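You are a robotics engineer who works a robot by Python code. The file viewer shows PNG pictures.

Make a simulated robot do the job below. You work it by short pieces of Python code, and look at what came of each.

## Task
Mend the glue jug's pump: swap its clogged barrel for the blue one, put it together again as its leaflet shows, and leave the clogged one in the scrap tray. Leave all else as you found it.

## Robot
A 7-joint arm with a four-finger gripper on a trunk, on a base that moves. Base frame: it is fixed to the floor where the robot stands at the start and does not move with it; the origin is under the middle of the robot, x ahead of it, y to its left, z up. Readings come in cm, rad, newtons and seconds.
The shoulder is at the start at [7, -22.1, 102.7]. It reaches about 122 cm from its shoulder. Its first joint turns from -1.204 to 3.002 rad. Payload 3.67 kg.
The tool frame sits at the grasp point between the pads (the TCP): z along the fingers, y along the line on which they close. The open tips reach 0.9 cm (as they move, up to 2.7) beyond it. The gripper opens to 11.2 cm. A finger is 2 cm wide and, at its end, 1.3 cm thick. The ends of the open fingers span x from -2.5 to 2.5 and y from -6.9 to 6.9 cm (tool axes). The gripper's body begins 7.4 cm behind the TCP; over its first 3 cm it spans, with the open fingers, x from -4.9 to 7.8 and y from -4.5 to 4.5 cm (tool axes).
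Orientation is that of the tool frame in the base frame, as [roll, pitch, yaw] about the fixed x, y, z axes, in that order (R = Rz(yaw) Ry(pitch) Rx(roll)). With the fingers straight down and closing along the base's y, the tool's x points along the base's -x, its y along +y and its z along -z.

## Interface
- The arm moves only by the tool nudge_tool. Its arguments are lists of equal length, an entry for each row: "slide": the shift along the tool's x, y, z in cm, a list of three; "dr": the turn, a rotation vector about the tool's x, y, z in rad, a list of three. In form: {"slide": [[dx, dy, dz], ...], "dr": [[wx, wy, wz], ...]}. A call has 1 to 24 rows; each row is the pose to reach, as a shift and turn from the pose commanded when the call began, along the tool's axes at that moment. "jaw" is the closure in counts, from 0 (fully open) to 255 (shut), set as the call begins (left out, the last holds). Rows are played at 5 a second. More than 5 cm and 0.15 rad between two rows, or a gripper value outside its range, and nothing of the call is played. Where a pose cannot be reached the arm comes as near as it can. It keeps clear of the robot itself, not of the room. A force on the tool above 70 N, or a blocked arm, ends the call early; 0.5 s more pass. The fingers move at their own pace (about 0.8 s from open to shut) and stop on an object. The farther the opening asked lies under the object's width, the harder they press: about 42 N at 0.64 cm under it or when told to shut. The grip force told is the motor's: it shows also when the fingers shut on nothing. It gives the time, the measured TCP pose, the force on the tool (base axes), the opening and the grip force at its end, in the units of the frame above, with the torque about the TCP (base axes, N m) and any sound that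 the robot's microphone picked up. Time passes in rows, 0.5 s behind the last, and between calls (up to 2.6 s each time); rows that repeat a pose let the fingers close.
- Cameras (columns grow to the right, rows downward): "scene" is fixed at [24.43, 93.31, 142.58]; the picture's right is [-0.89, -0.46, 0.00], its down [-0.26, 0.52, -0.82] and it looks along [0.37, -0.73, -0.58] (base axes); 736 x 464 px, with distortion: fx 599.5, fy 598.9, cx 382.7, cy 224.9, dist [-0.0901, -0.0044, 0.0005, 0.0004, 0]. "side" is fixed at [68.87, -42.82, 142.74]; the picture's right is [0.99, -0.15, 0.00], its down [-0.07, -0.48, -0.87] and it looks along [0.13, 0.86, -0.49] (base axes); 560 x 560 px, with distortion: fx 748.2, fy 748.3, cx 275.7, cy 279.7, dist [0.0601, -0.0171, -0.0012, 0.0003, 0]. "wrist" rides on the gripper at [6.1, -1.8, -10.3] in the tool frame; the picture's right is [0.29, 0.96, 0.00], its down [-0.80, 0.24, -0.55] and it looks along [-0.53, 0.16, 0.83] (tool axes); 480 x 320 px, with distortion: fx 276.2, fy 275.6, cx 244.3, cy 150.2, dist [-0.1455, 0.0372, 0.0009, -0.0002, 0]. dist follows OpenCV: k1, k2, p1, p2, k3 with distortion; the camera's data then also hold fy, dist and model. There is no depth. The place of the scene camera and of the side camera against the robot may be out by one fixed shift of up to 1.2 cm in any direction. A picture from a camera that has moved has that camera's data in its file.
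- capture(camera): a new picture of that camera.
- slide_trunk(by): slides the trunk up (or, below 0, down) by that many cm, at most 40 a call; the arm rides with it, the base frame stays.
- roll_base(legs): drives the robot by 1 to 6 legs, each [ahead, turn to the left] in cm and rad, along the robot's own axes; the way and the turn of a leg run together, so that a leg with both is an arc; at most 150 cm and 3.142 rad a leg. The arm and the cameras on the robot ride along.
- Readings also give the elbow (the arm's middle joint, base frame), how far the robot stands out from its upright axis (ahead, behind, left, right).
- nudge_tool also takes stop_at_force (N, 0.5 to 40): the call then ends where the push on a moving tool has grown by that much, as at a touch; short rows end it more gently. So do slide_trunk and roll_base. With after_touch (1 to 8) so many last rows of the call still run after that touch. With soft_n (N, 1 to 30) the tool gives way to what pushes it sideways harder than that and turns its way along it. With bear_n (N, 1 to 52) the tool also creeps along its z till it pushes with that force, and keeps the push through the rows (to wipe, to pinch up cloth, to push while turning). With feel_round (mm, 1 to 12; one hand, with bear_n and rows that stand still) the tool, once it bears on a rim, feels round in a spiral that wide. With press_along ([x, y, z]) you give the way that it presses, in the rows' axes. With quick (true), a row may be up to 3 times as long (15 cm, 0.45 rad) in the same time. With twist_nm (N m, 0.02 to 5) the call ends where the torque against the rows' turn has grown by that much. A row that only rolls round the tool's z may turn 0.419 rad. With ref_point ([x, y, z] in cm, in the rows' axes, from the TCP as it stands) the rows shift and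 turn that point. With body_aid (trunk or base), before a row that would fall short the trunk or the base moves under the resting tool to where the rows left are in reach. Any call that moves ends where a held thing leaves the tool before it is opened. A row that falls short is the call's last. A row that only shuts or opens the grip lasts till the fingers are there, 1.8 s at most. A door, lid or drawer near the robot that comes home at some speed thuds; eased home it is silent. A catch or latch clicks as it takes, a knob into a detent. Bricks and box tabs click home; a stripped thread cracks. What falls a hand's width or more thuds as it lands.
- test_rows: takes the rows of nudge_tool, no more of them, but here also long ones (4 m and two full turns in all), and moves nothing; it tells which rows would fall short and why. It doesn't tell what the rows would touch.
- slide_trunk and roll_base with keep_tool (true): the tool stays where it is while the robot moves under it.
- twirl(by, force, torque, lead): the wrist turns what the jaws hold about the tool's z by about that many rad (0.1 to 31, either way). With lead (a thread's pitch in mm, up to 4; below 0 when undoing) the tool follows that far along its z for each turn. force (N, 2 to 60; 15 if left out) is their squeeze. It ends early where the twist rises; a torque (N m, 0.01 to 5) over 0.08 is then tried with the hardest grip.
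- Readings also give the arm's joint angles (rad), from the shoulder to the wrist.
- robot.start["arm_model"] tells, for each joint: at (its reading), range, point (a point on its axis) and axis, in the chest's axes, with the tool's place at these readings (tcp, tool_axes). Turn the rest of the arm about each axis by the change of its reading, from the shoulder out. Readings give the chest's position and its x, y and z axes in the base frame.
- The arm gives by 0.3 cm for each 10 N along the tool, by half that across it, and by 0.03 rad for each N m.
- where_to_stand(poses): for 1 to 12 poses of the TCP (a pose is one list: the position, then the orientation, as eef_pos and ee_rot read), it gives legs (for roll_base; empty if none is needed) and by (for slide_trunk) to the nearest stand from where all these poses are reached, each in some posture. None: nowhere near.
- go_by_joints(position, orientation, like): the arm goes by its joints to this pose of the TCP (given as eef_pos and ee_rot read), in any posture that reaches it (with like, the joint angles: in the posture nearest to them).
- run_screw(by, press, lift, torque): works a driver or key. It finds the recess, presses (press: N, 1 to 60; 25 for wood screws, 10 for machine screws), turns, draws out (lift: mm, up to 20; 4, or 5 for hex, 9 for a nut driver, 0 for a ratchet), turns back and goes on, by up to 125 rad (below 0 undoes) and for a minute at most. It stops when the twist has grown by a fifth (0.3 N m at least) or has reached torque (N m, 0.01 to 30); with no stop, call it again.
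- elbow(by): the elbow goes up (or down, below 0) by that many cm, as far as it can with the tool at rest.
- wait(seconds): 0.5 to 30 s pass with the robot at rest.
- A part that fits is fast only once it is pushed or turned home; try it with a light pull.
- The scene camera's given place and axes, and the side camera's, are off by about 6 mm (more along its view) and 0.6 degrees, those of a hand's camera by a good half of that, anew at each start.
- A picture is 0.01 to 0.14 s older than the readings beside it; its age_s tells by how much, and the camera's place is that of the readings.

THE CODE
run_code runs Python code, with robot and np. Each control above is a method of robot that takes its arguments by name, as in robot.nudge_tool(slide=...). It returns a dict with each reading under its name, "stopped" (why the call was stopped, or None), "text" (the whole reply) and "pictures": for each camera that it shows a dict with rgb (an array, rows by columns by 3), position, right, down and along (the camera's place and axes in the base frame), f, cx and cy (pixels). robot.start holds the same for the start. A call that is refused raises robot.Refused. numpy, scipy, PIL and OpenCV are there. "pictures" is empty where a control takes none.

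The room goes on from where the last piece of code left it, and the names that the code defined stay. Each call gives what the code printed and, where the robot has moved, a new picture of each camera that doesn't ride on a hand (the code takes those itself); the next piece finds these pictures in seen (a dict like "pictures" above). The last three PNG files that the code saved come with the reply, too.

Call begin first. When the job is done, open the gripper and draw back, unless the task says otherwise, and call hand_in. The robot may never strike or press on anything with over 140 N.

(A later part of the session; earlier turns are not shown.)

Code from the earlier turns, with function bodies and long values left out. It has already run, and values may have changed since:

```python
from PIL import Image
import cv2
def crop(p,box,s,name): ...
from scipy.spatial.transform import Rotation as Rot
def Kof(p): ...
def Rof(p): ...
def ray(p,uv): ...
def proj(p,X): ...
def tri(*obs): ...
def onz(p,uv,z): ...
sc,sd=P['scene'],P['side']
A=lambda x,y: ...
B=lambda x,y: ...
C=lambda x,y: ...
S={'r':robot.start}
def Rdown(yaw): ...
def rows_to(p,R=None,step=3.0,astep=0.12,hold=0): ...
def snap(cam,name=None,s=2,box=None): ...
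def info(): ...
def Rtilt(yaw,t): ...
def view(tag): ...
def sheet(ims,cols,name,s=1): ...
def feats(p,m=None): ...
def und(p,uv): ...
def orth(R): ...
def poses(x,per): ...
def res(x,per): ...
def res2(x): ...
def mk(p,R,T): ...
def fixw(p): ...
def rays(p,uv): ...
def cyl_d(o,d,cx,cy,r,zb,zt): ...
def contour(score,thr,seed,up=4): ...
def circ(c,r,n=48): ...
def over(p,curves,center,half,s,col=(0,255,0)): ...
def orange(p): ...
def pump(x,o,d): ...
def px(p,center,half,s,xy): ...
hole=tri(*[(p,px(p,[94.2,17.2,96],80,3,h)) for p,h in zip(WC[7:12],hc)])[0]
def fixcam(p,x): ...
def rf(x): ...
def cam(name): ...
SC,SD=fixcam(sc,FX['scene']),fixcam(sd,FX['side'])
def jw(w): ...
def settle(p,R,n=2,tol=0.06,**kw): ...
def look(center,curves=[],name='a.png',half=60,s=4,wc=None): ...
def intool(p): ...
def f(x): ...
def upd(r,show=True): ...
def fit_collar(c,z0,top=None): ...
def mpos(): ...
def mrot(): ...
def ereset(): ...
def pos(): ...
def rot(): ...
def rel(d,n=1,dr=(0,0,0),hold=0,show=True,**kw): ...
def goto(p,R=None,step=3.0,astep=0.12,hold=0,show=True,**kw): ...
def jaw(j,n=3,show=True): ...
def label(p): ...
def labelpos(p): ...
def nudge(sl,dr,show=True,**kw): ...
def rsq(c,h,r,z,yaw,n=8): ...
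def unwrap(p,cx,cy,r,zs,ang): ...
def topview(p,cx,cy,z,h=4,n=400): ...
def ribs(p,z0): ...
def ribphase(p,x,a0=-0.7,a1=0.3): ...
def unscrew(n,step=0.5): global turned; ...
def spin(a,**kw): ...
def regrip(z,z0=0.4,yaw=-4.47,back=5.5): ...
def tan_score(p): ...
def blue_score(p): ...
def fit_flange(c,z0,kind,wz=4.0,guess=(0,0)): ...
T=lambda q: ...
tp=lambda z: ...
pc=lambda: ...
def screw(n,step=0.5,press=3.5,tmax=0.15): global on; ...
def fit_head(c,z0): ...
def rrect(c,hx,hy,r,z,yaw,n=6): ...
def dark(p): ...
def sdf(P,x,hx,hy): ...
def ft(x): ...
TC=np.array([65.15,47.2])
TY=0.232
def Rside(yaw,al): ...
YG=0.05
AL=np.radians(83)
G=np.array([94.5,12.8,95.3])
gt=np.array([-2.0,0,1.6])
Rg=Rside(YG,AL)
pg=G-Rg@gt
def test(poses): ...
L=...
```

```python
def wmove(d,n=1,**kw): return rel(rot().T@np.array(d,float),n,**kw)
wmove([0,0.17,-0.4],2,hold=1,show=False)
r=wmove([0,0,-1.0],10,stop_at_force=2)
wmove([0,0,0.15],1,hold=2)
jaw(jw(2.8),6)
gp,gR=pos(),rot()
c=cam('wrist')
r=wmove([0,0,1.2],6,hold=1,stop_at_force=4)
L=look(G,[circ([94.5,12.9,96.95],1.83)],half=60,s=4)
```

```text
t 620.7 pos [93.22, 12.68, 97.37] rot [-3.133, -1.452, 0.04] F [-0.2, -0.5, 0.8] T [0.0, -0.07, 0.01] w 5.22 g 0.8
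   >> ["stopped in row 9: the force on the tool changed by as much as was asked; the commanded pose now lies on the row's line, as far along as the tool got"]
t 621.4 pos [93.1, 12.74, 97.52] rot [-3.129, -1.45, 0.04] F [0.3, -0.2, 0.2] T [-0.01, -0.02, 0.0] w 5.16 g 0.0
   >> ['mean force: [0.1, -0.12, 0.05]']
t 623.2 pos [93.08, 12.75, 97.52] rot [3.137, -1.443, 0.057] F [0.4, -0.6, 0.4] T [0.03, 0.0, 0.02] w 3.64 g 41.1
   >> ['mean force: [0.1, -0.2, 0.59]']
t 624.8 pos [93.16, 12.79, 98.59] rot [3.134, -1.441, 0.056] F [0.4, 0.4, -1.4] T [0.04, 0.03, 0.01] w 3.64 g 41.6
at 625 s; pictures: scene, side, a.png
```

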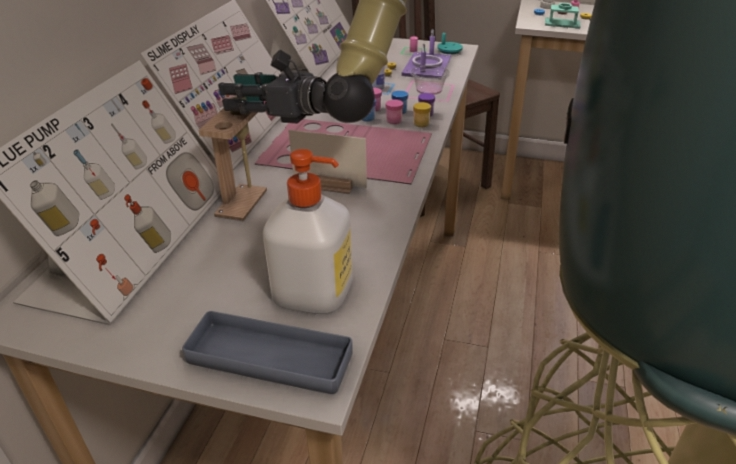

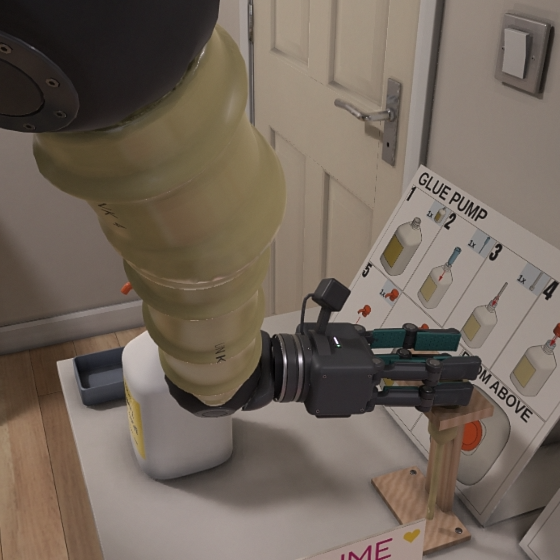

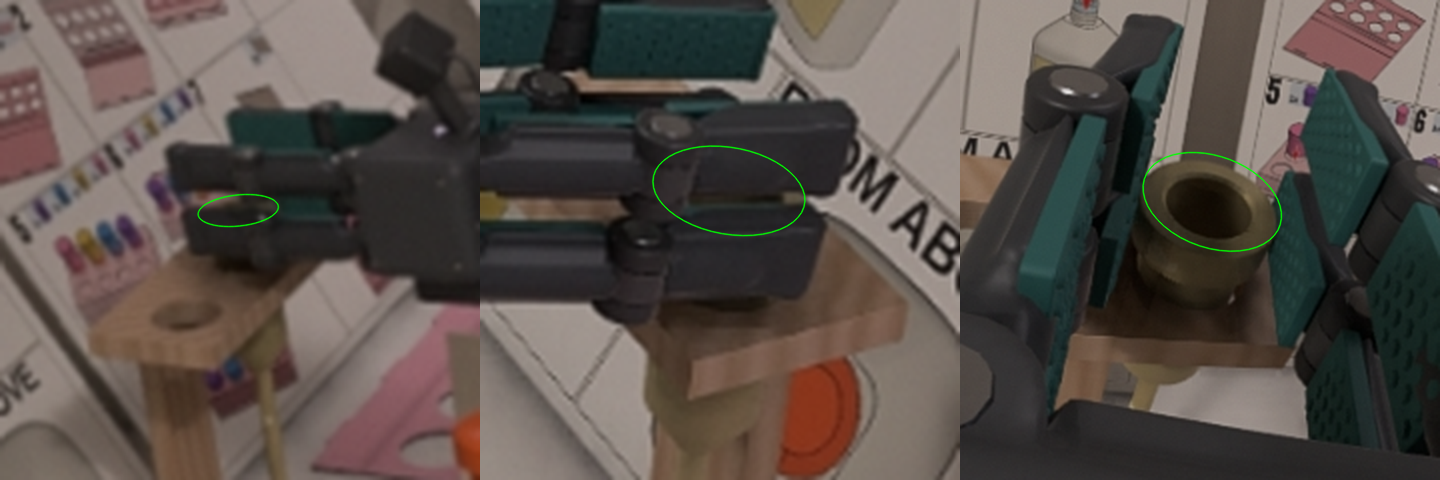

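```python
p0=pos()
r=goto([p0[0],p0[1],106],Rg,step=0.5,stop_at_force=3.5)
if not r['stopped']: r=goto([p0[0],p0[1],119.5],Rg,step=0.7,stop_at_force=3.5,hold=1)
info()
d_t=Rg.T@np.array([0,0,-1.]); top_t=gR.T@(np.array([94.5,12.85,95.75])-gp); print(top_t,d_t)
L=look(T(top_t+d_t*10),[T([top_t,top_t+d_t*18.9]),circ(hole,1.57)],half=120,s=2,wc=T(top_t))
```

```text
t 628.2 pos [93.11, 13.02, 106.09] rot [3.128, -1.445, 0.063] F [-0.1, 0.0, -0.9] T [0.0, 0.02, 0.02] w 3.64 g 41.5
t 634.0 pos [93.09, 12.95, 119.59] rot [3.128, -1.446, 0.065] F [0.0, -0.5, -0.2] T [-0.02, -0.01, -0.03] w 3.64 g 41.7
{'joint angles': [2.424, 0.768, 0.419, 2.267, 0.047, 1.175, 2.278], 'elbow': [54.52, -21.73, 152.83], 'trunk travel left (down, up)': [-70.8, 13.2], 'robot x, y, heading': [11.82, 30.42, 0.139], 'stands out': [81.0, 28.0, 30.0, 66.8]}
[-1.592  0.102  1.563] [-0.993  0.     0.122]
at 634 s; pictures: scene, side, a.png
```

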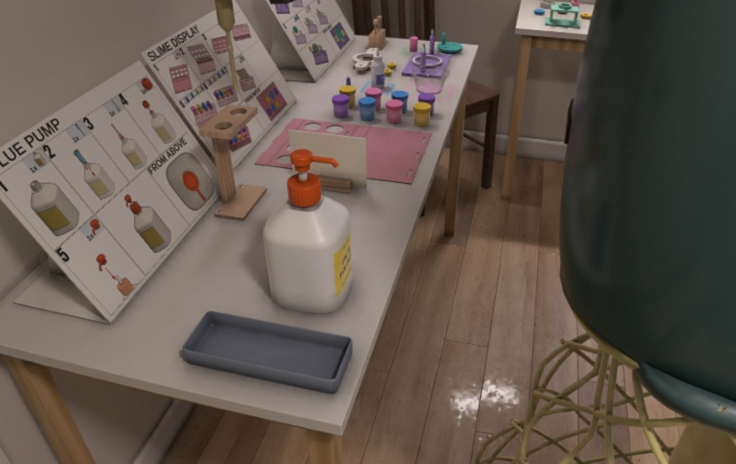

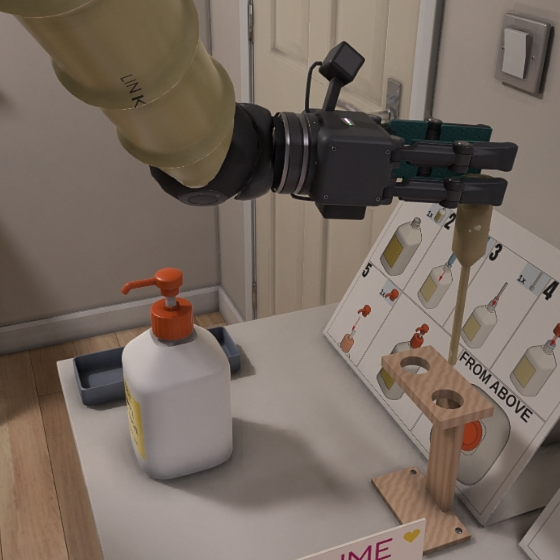

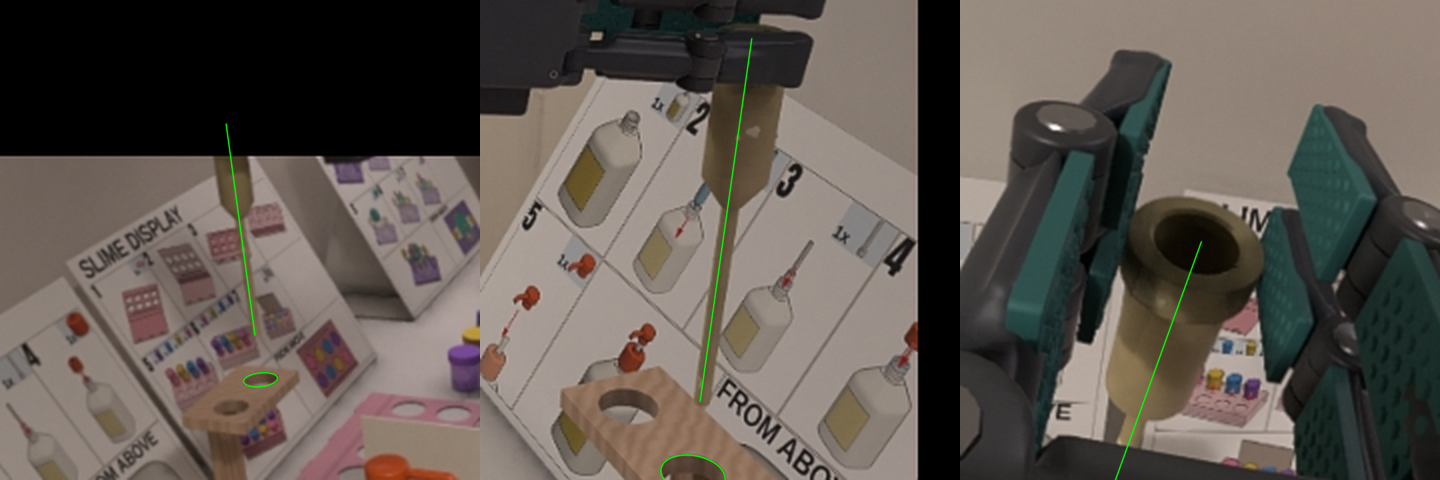

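```python
for al,p in ((AL,[89,13.5,120]),(1.15,[88,14,119]),(0.8,[87,15,117]),(0.4,[86,16,115]),(0.04,[85,18,114])):
    r=goto(p,Rside(YG,al),step=1.5,astep=0.06,show=False); print(S['r']['eef_pos'],S['r']['joint angles'],S['r']['elbow'],S['r']['width'])
    if r['stopped']: break
top_t=np.array([-1.55,0.0,1.55])
u=np.array([np.cos(TY),np.sin(TY),0]); 
Rt=Rside(TY,np.radians(2.3)); print('barrel dir',Rt@d_t)
# slot between the fingers (tool x=0) over the tray's far wall
wall=np.array([*TC,0])+u*11.47
pt=wall+np.array([0,0,79.7])+u*0.0
if not r['stopped']:
    goto([pt[0]+4,pt[1]-6,113],Rt,step=2,show=False)
    goto([pt[0],pt[1],110],Rt,step=2,show=False)
    upd(robot.elbow(by=10),False)
    goto([pt[0],pt[1],88],Rt,step=2,hold=1); info()
cv=[rrect(TC,11.6,4.35,0.9,79.0,TY),T([top_t,top_t+d_t*18.9])]
L=look([68,48,83],cv,half=120,s=2,wc=T([0,0,6]))
```

```text
[89.03, 13.5, 120.09] [2.457, 0.78, 0.412, 2.36, 0.058, 1.243, 2.269] [53.83, -22.35, 153.4] 3.64
[87.89, 14.08, 118.96] [2.581, 0.728, 0.386, 2.346, 0.421, 0.988, 2.15] [50.83, -20.71, 157.9] 3.64
[87.09, 15.01, 117.01] [2.677, 0.564, 0.314, 2.258, 0.941, 0.668, 1.913] [48.93, -14.67, 164.54] 3.64
[86.08, 15.97, 114.99] [2.665, 0.45, 0.291, 2.098, 1.869, 0.576, 1.143] [50.08, -8.98, 166.51] 3.64
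[85.06, 18.08, 113.95] [2.51, 0.531, 0.475, 1.922, 2.244, 0.951, 0.824] [55.01, -11.15, 160.85] 3.64
barrel dir [-0.96  -0.227 -0.162]
   >> ['out of reach, approached as far as the arm can: row 1']
t 650.7 pos [76.38, 49.81, 87.95] rot [3.14, -0.037, 0.238] F [-0.4, 0.4, 0.2] T [-0.01, -0.03, -0.01] w 3.64 g 41.2
{'joint angles': [2.14, -0.171, 0.517, 1.78, 2.316, 0.494, 1.08], 'elbow': [65.0, 25.88, 150.81], 'trunk travel left (down, up)': [-70.8, 13.2], 'robot x, y, heading': [11.82, 30.42, 0.139], 'stands out': [74.2, 28.0, 30.0, 30.0]}
at 651 s; pictures: scene, side, a.png
```

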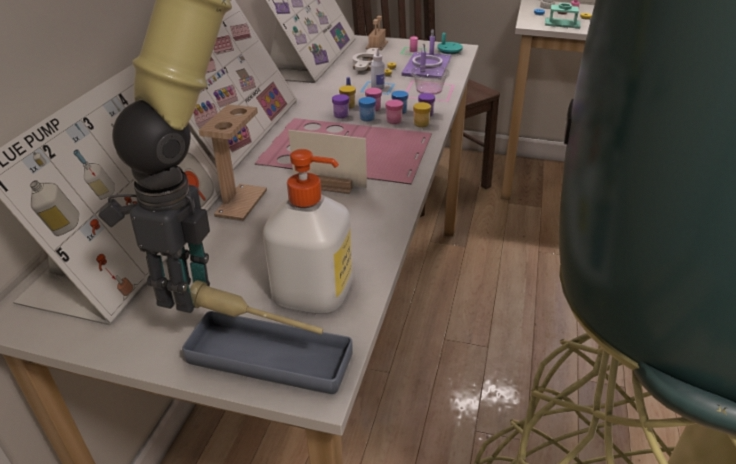

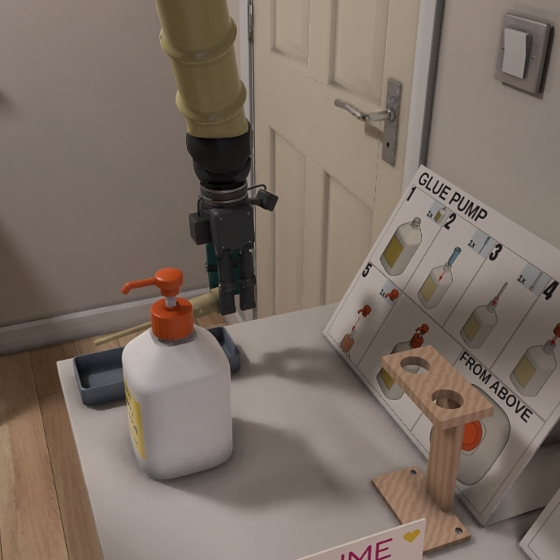

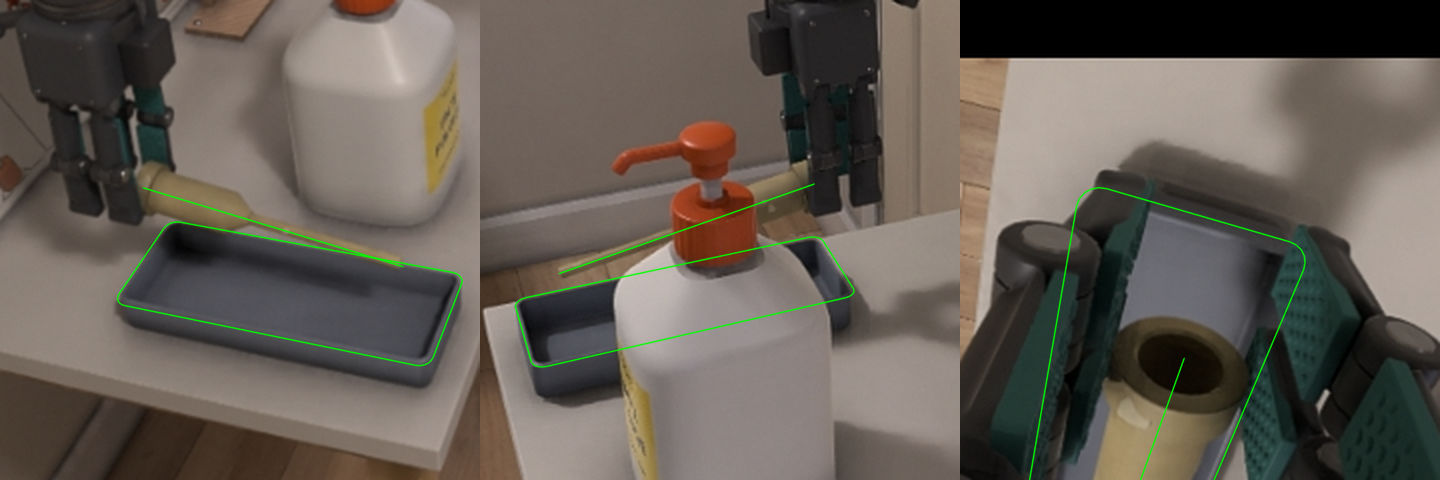

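```python
Rt=Rside(TY,np.radians(-1.5))
goto([pt[0],pt[1],84.5],Rt,step=1,hold=1,show=False)
goto([pt[0],pt[1],82.3],Rt,step=0.5,hold=2,stop_at_force=2)
cv=[rrect(TC,11.6,4.35,0.9,79.0,TY),T([[-.5,-3.1,2.65],[-.5,3.1,2.65]]),T([[.5,-3.1,2.65],[.5,3.1,2.65]])]
a,b,c=cam('scene'),cam('side'),cam('wrist')
sheet([over(a,cv,[pt[0],pt[1],79.5],45,8),over(c,cv,[pt[0],pt[1],79],120,3),over(a,[],[66,47,79],120,3),over(c,[],[pt[0],pt[1],79],120,3)],2,'a.png')
```

```text
t 653.4 pos [76.31, 49.83, 82.34] rot [3.138, 0.022, 0.231] F [-0.6, -0.7, -0.7] T [0.01, -0.04, -0.04] w 3.64 g 41.4
   >> ['mean force: [0.12, -0.07, -0.76]']
at 653 s; pictures: scene, side, a.png
```

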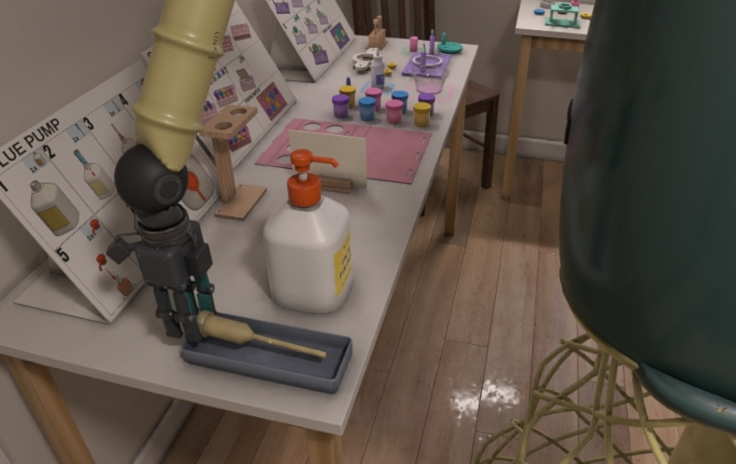

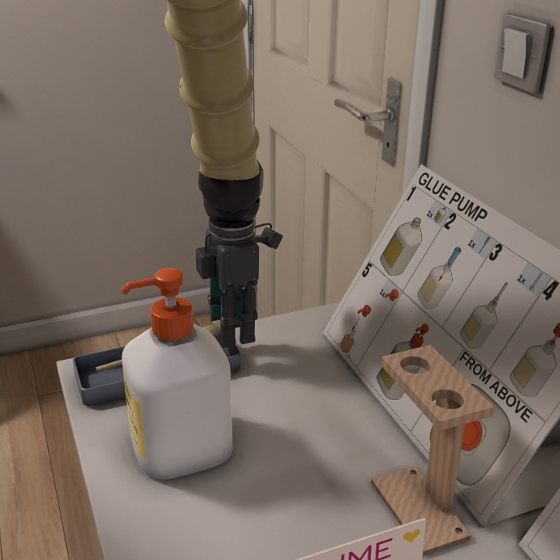

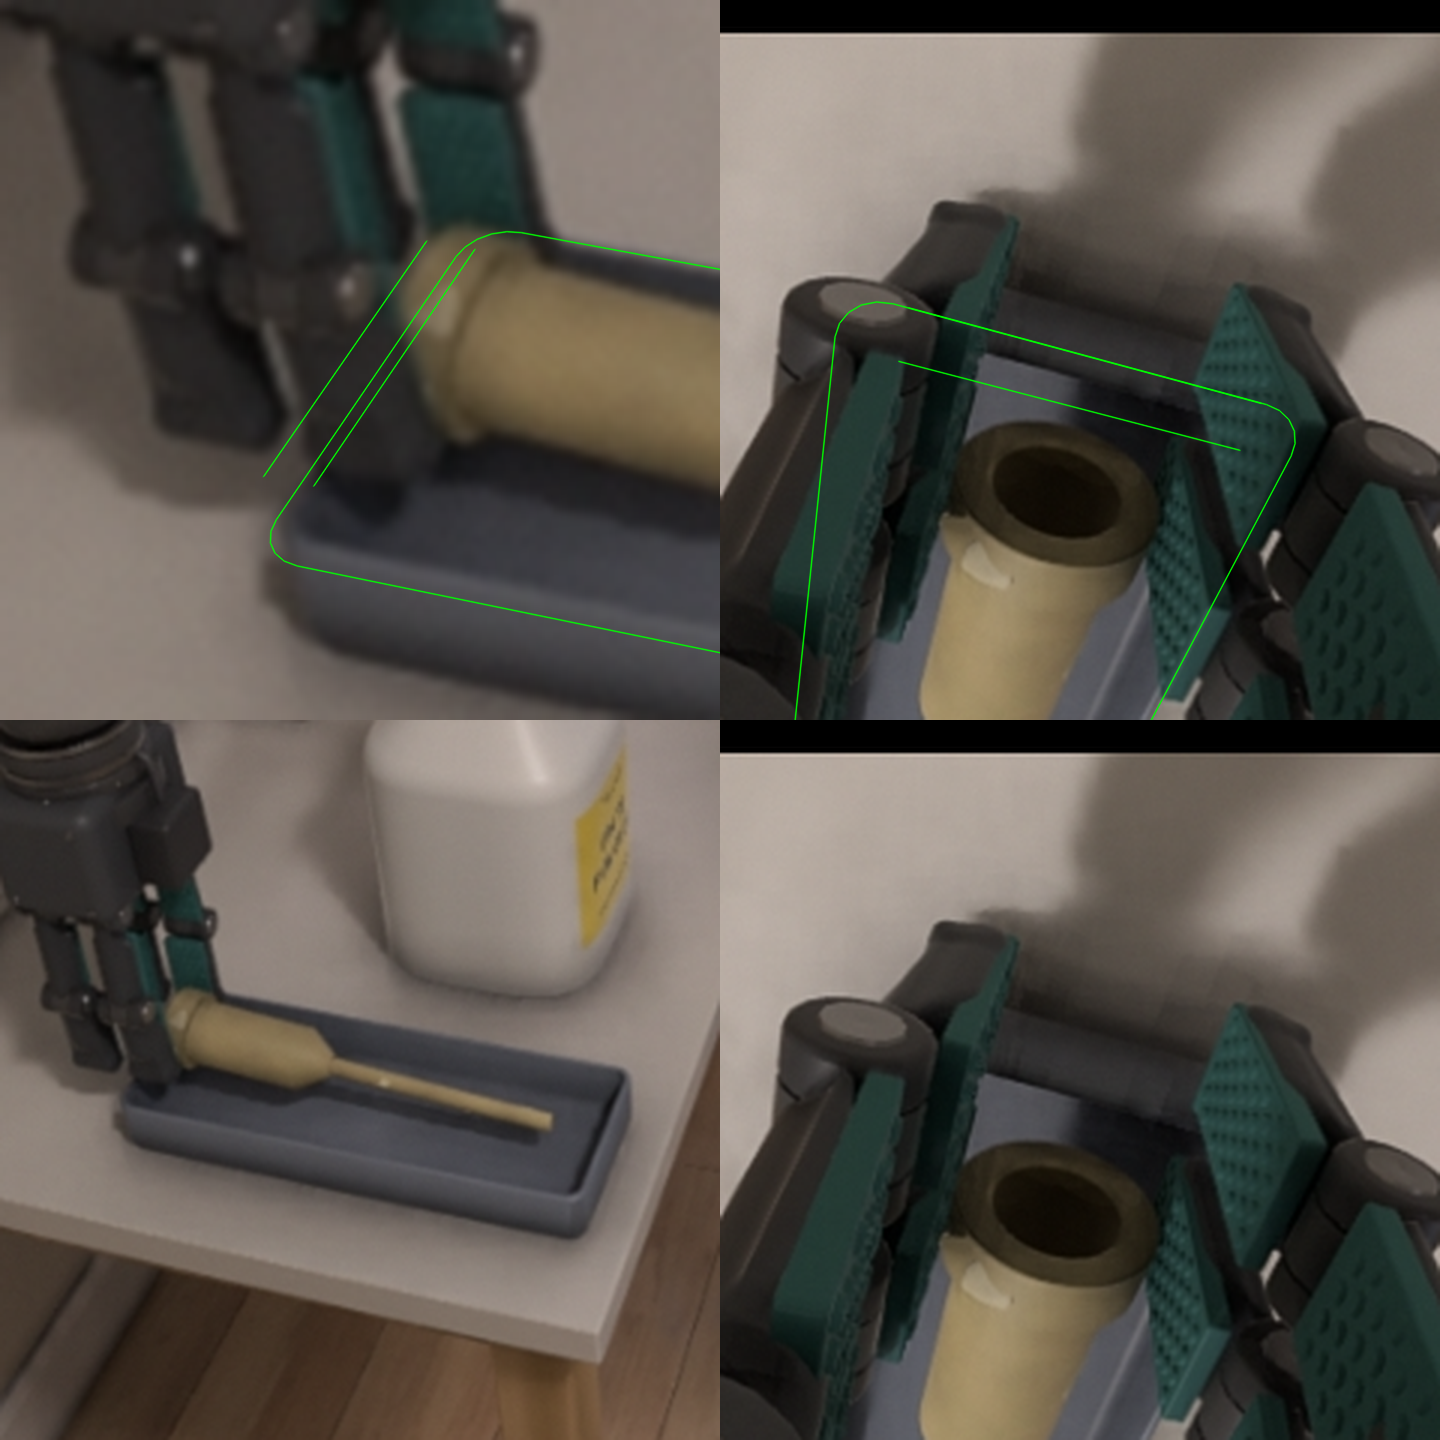

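```python
r=wmove([0,0,-3.0],22,stop_at_force=2)
print(pos())
a,c=cam('scene'),cam('wrist')
sheet([over(a,[],[66,47,79],120,3),over(c,[],[pt[0],pt[1],79],120,3)],2,'a.png')
```

```text
t 657.6 pos [76.38, 49.85, 80.01] rot [3.138, 0.027, 0.231] F [-0.7, -0.5, 0.9] T [-0.04, 0.03, -0.02] w 3.64 g 41.4
   >> ["stopped in row 18: the force on the tool changed by as much as was asked; the commanded pose now lies on the row's line, as far along as the tool got"]
[76.312 49.835 80.01 ]
at 658 s; pictures: scene, side, a.png
```

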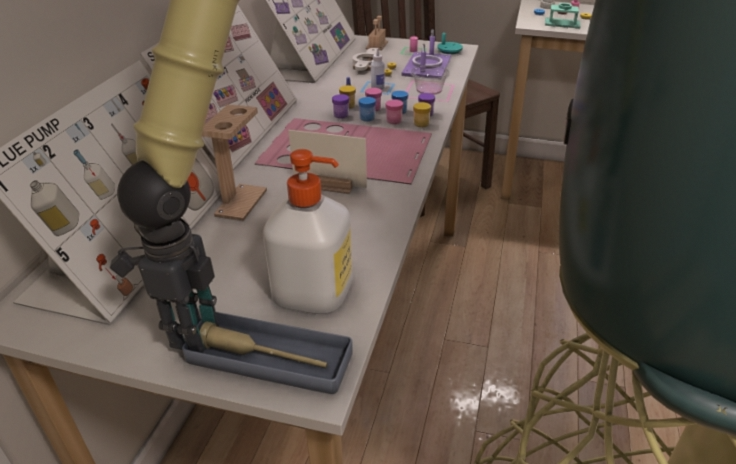

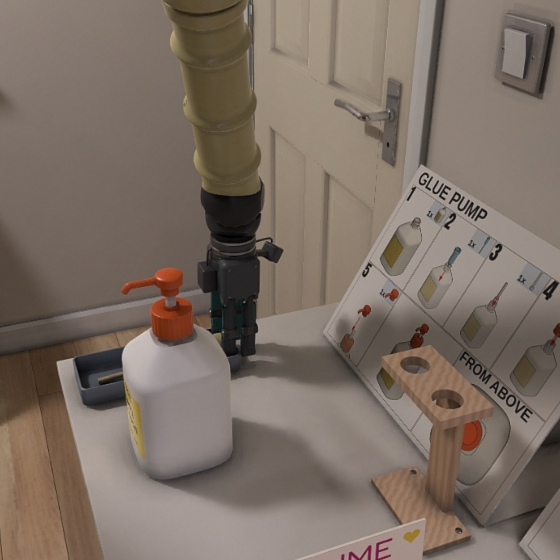

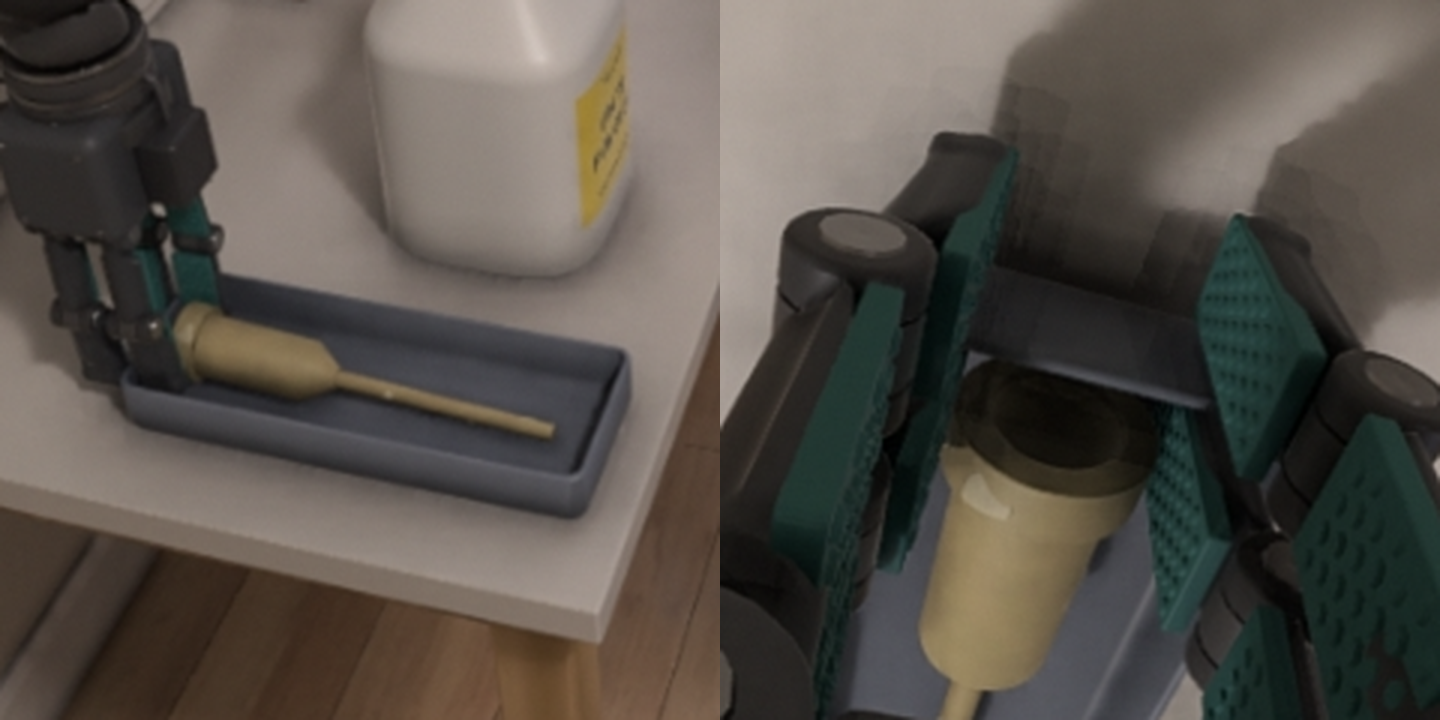

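```python
jaw(jw(4.2),4)
r=wmove([0,0,5],10,stop_at_force=2.5,hold=1)
if not r['stopped']: goto([pt[0],pt[1],108],Rside(TY,0),step=2.5,show=False,jaw=0)
goto([72,48,110],Rside(TY,0),hold=2)
a,b,c=cam('scene'),cam('side'),cam('wrist')
sheet([over(a,[],[66,42,84],120,3),over(c,[],[65,45,79],120,3)],2,'a.png')
```

```text
t 658.8 pos [76.39, 49.84, 79.99] rot [3.138, 0.027, 0.231] F [0.2, 0.6, -0.5] T [-0.04, -0.01, -0.01] w 4.2 g 0.1
   >> ['mean force: [0.17, -0.1, 0.02]']
t 661.2 pos [76.32, 49.82, 85.13] rot [3.138, 0.027, 0.231] F [-0.5, -0.5, 0.1] T [-0.01, 0.01, 0.02] w 4.2 g 0.1
t 665.1 pos [72.05, 47.92, 110.07] rot [-3.139, -0.001, 0.23] F [-0.1, 0.6, 0.0] T [0.01, 0.01, 0.04] w 11.2 g 0.0
   >> ['mean force: [-0.61, -0.37, 0.09]']
at 665 s; pictures: scene, side, a.png
```

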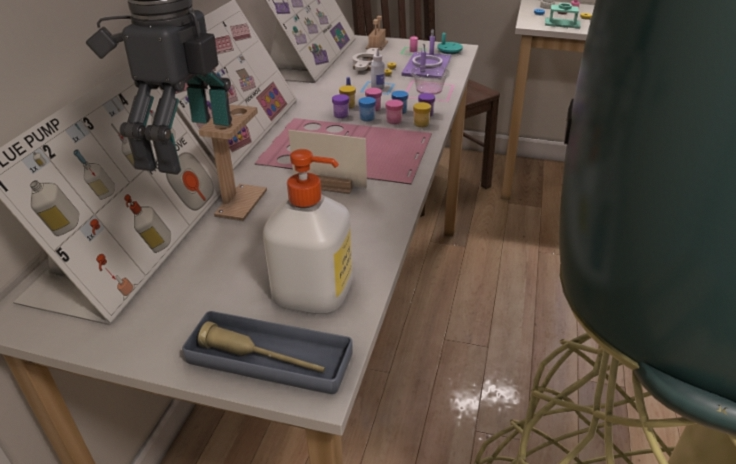

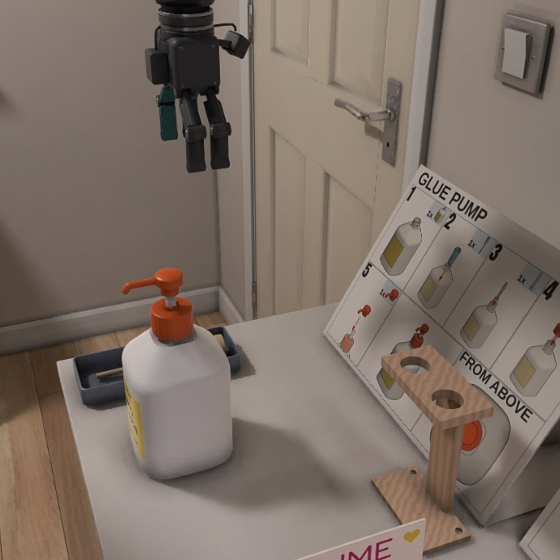

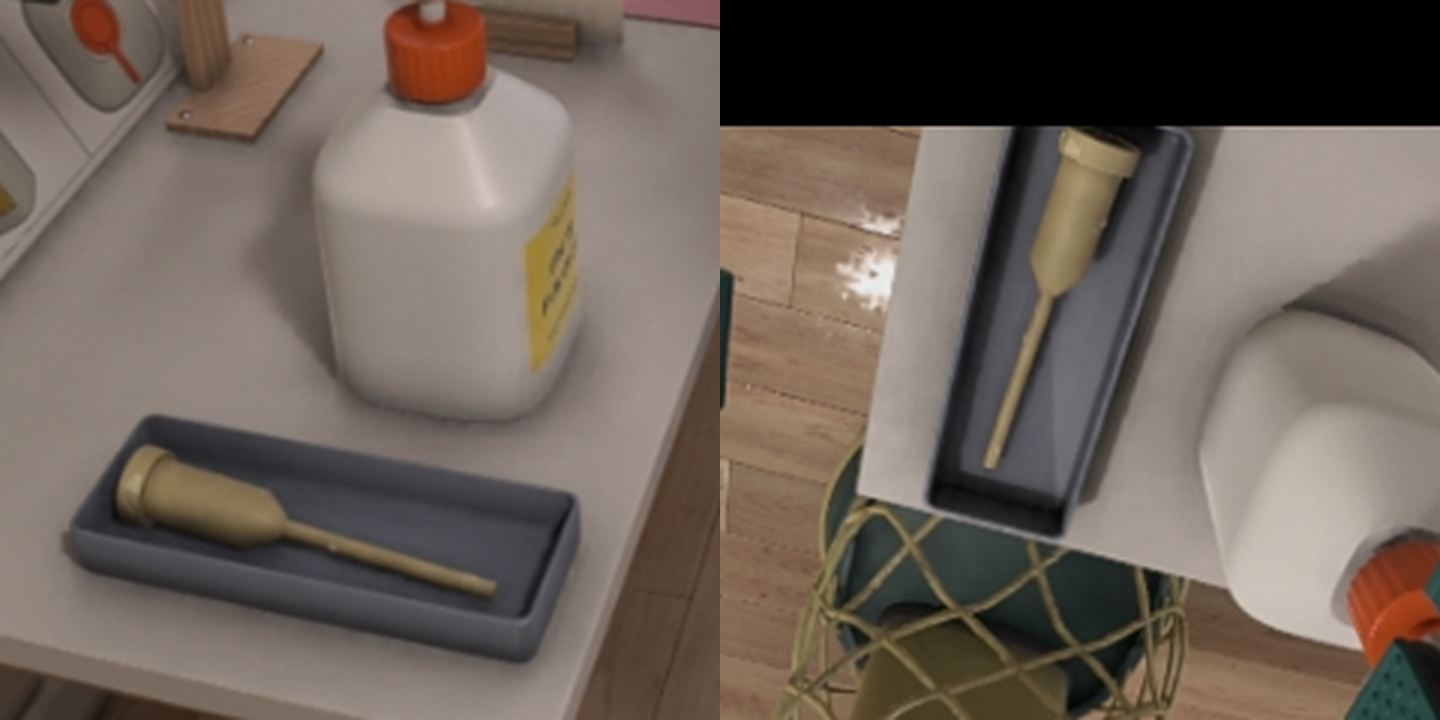

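```python
goto([70,48,124],Rside(TY,0),show=False)
goto([60,42,130],Rside(TY,0),hold=1); info()
upd(robot.wait(seconds=3))
a,b=cam('scene'),cam('side')
def dif(p,q):
    A_=cv2.GaussianBlur(p['rgb'],(0,0),1).astype(float);B_=cv2.GaussianBlur(q['rgb'],(0,0),1).astype(float)
    return np.clip(np.abs(A_-B_*A_.mean()/B_.mean()*0-B_)*4,0,255).astype(np.uint8)
sheet([sc['rgb'],a['rgb'],dif(sc,a),dif(sc,a)*0],2,'a.png')
sheet([over(p,[],[67.5,31.2,92],100,3) for p in (SD,b)],2,'b.png')
```

```text
t 668.4 pos [59.83, 41.97, 130.09] rot [-3.139, -0.001, 0.23] F [0.1, -1.4, -0.6] T [-0.03, 0.0, -0.01] w 11.2 g 0.0
{'joint angles': [2.595, 0.374, 1.084, 2.096, 2.433, 1.187, 1.208], 'elbow': [51.46, -2.83, 167.48], 'trunk travel left (down, up)': [-70.7, 13.3], 'robot x, y, heading': [11.82, 30.42, 0.139], 'stands out': [57.3, 28.0, 30.0, 46.8]}
t 671.4 pos [59.85, 42.02, 130.11] rot [-3.137, 0.0, 0.232] F [0.3, -0.3, 1.0] T [0.02, -0.02, 0.04] w 11.2 g 0.0
   >> ['mean force: [0.09, -0.08, -0.11]']
at 671 s; pictures: scene, side, a.png, b.png
```

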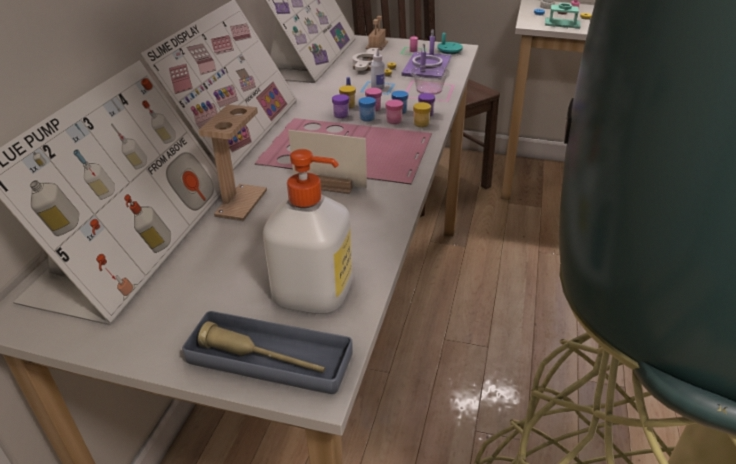

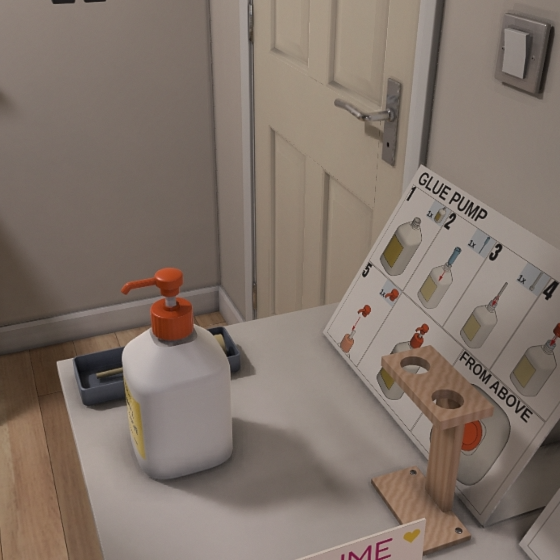

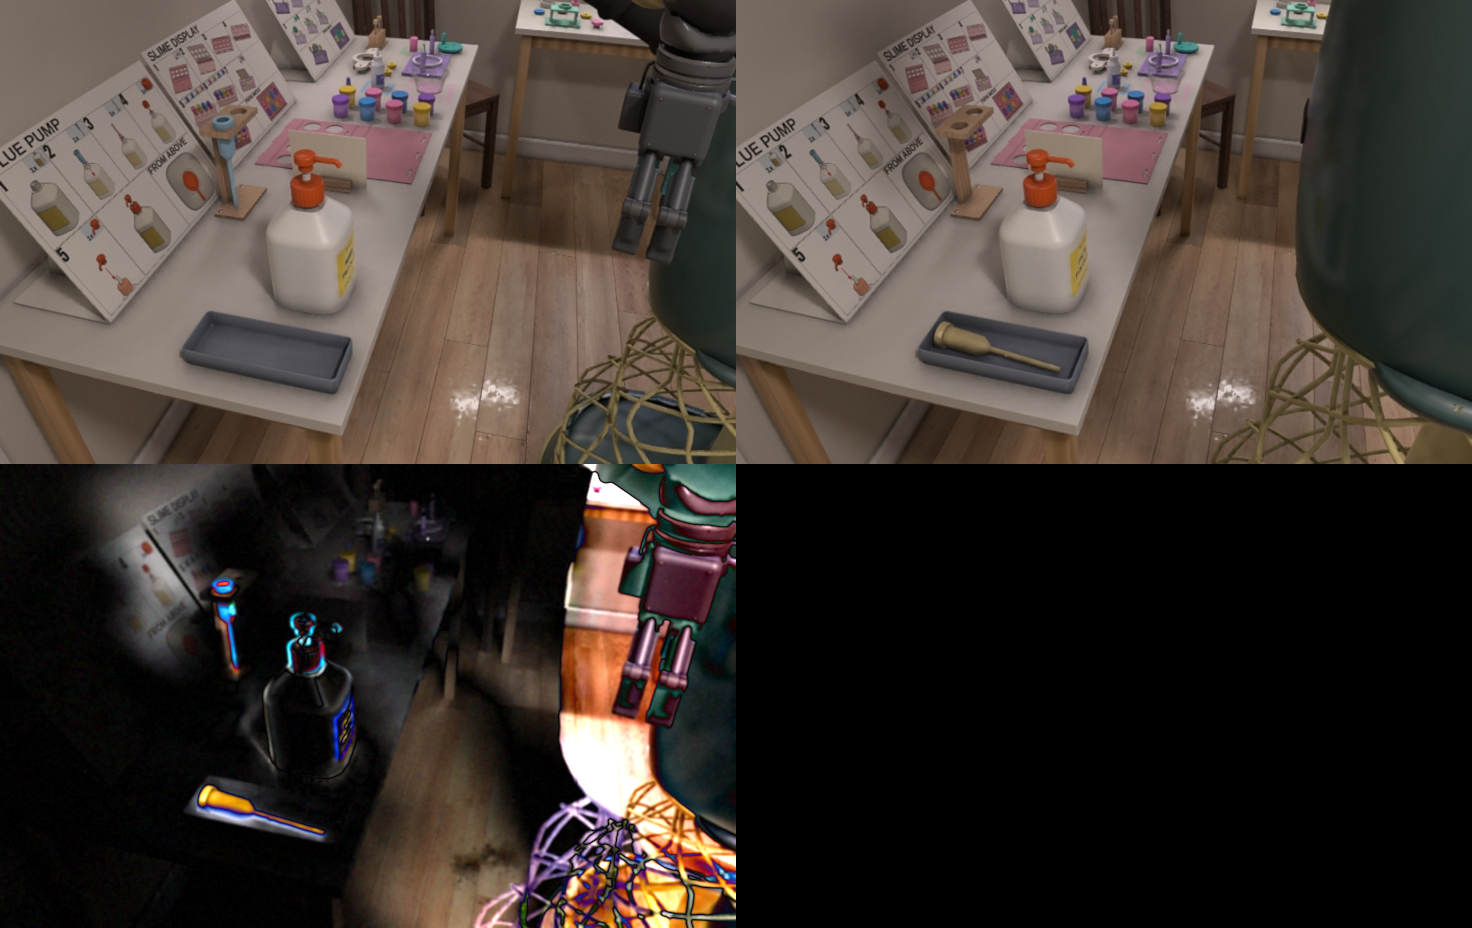

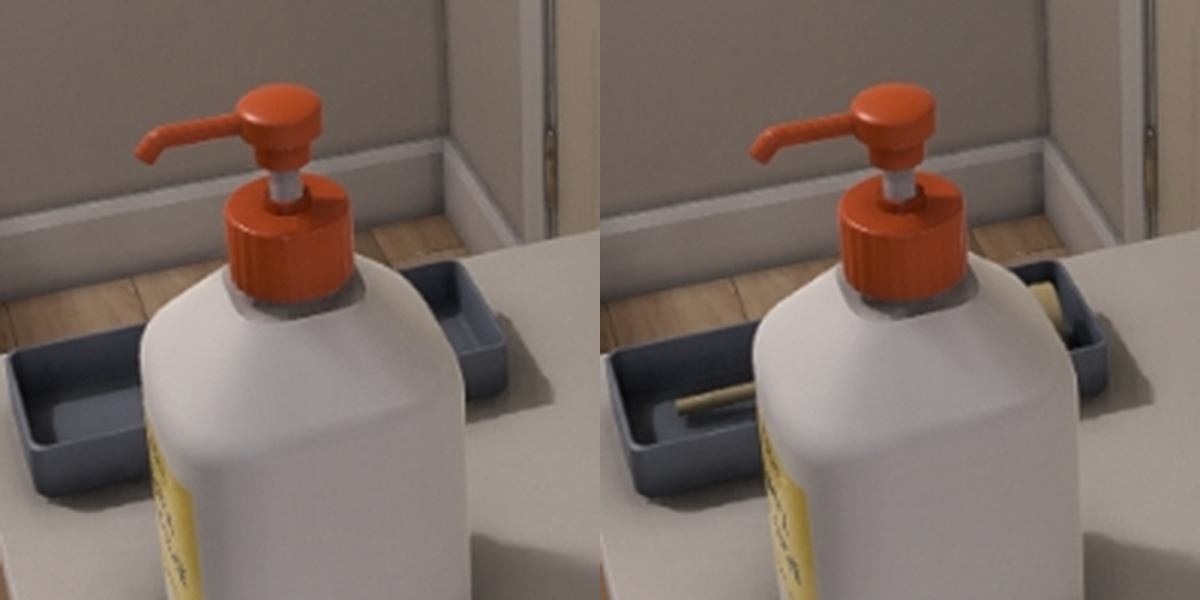

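Request:
hand_in()

```text
Handed in.
```

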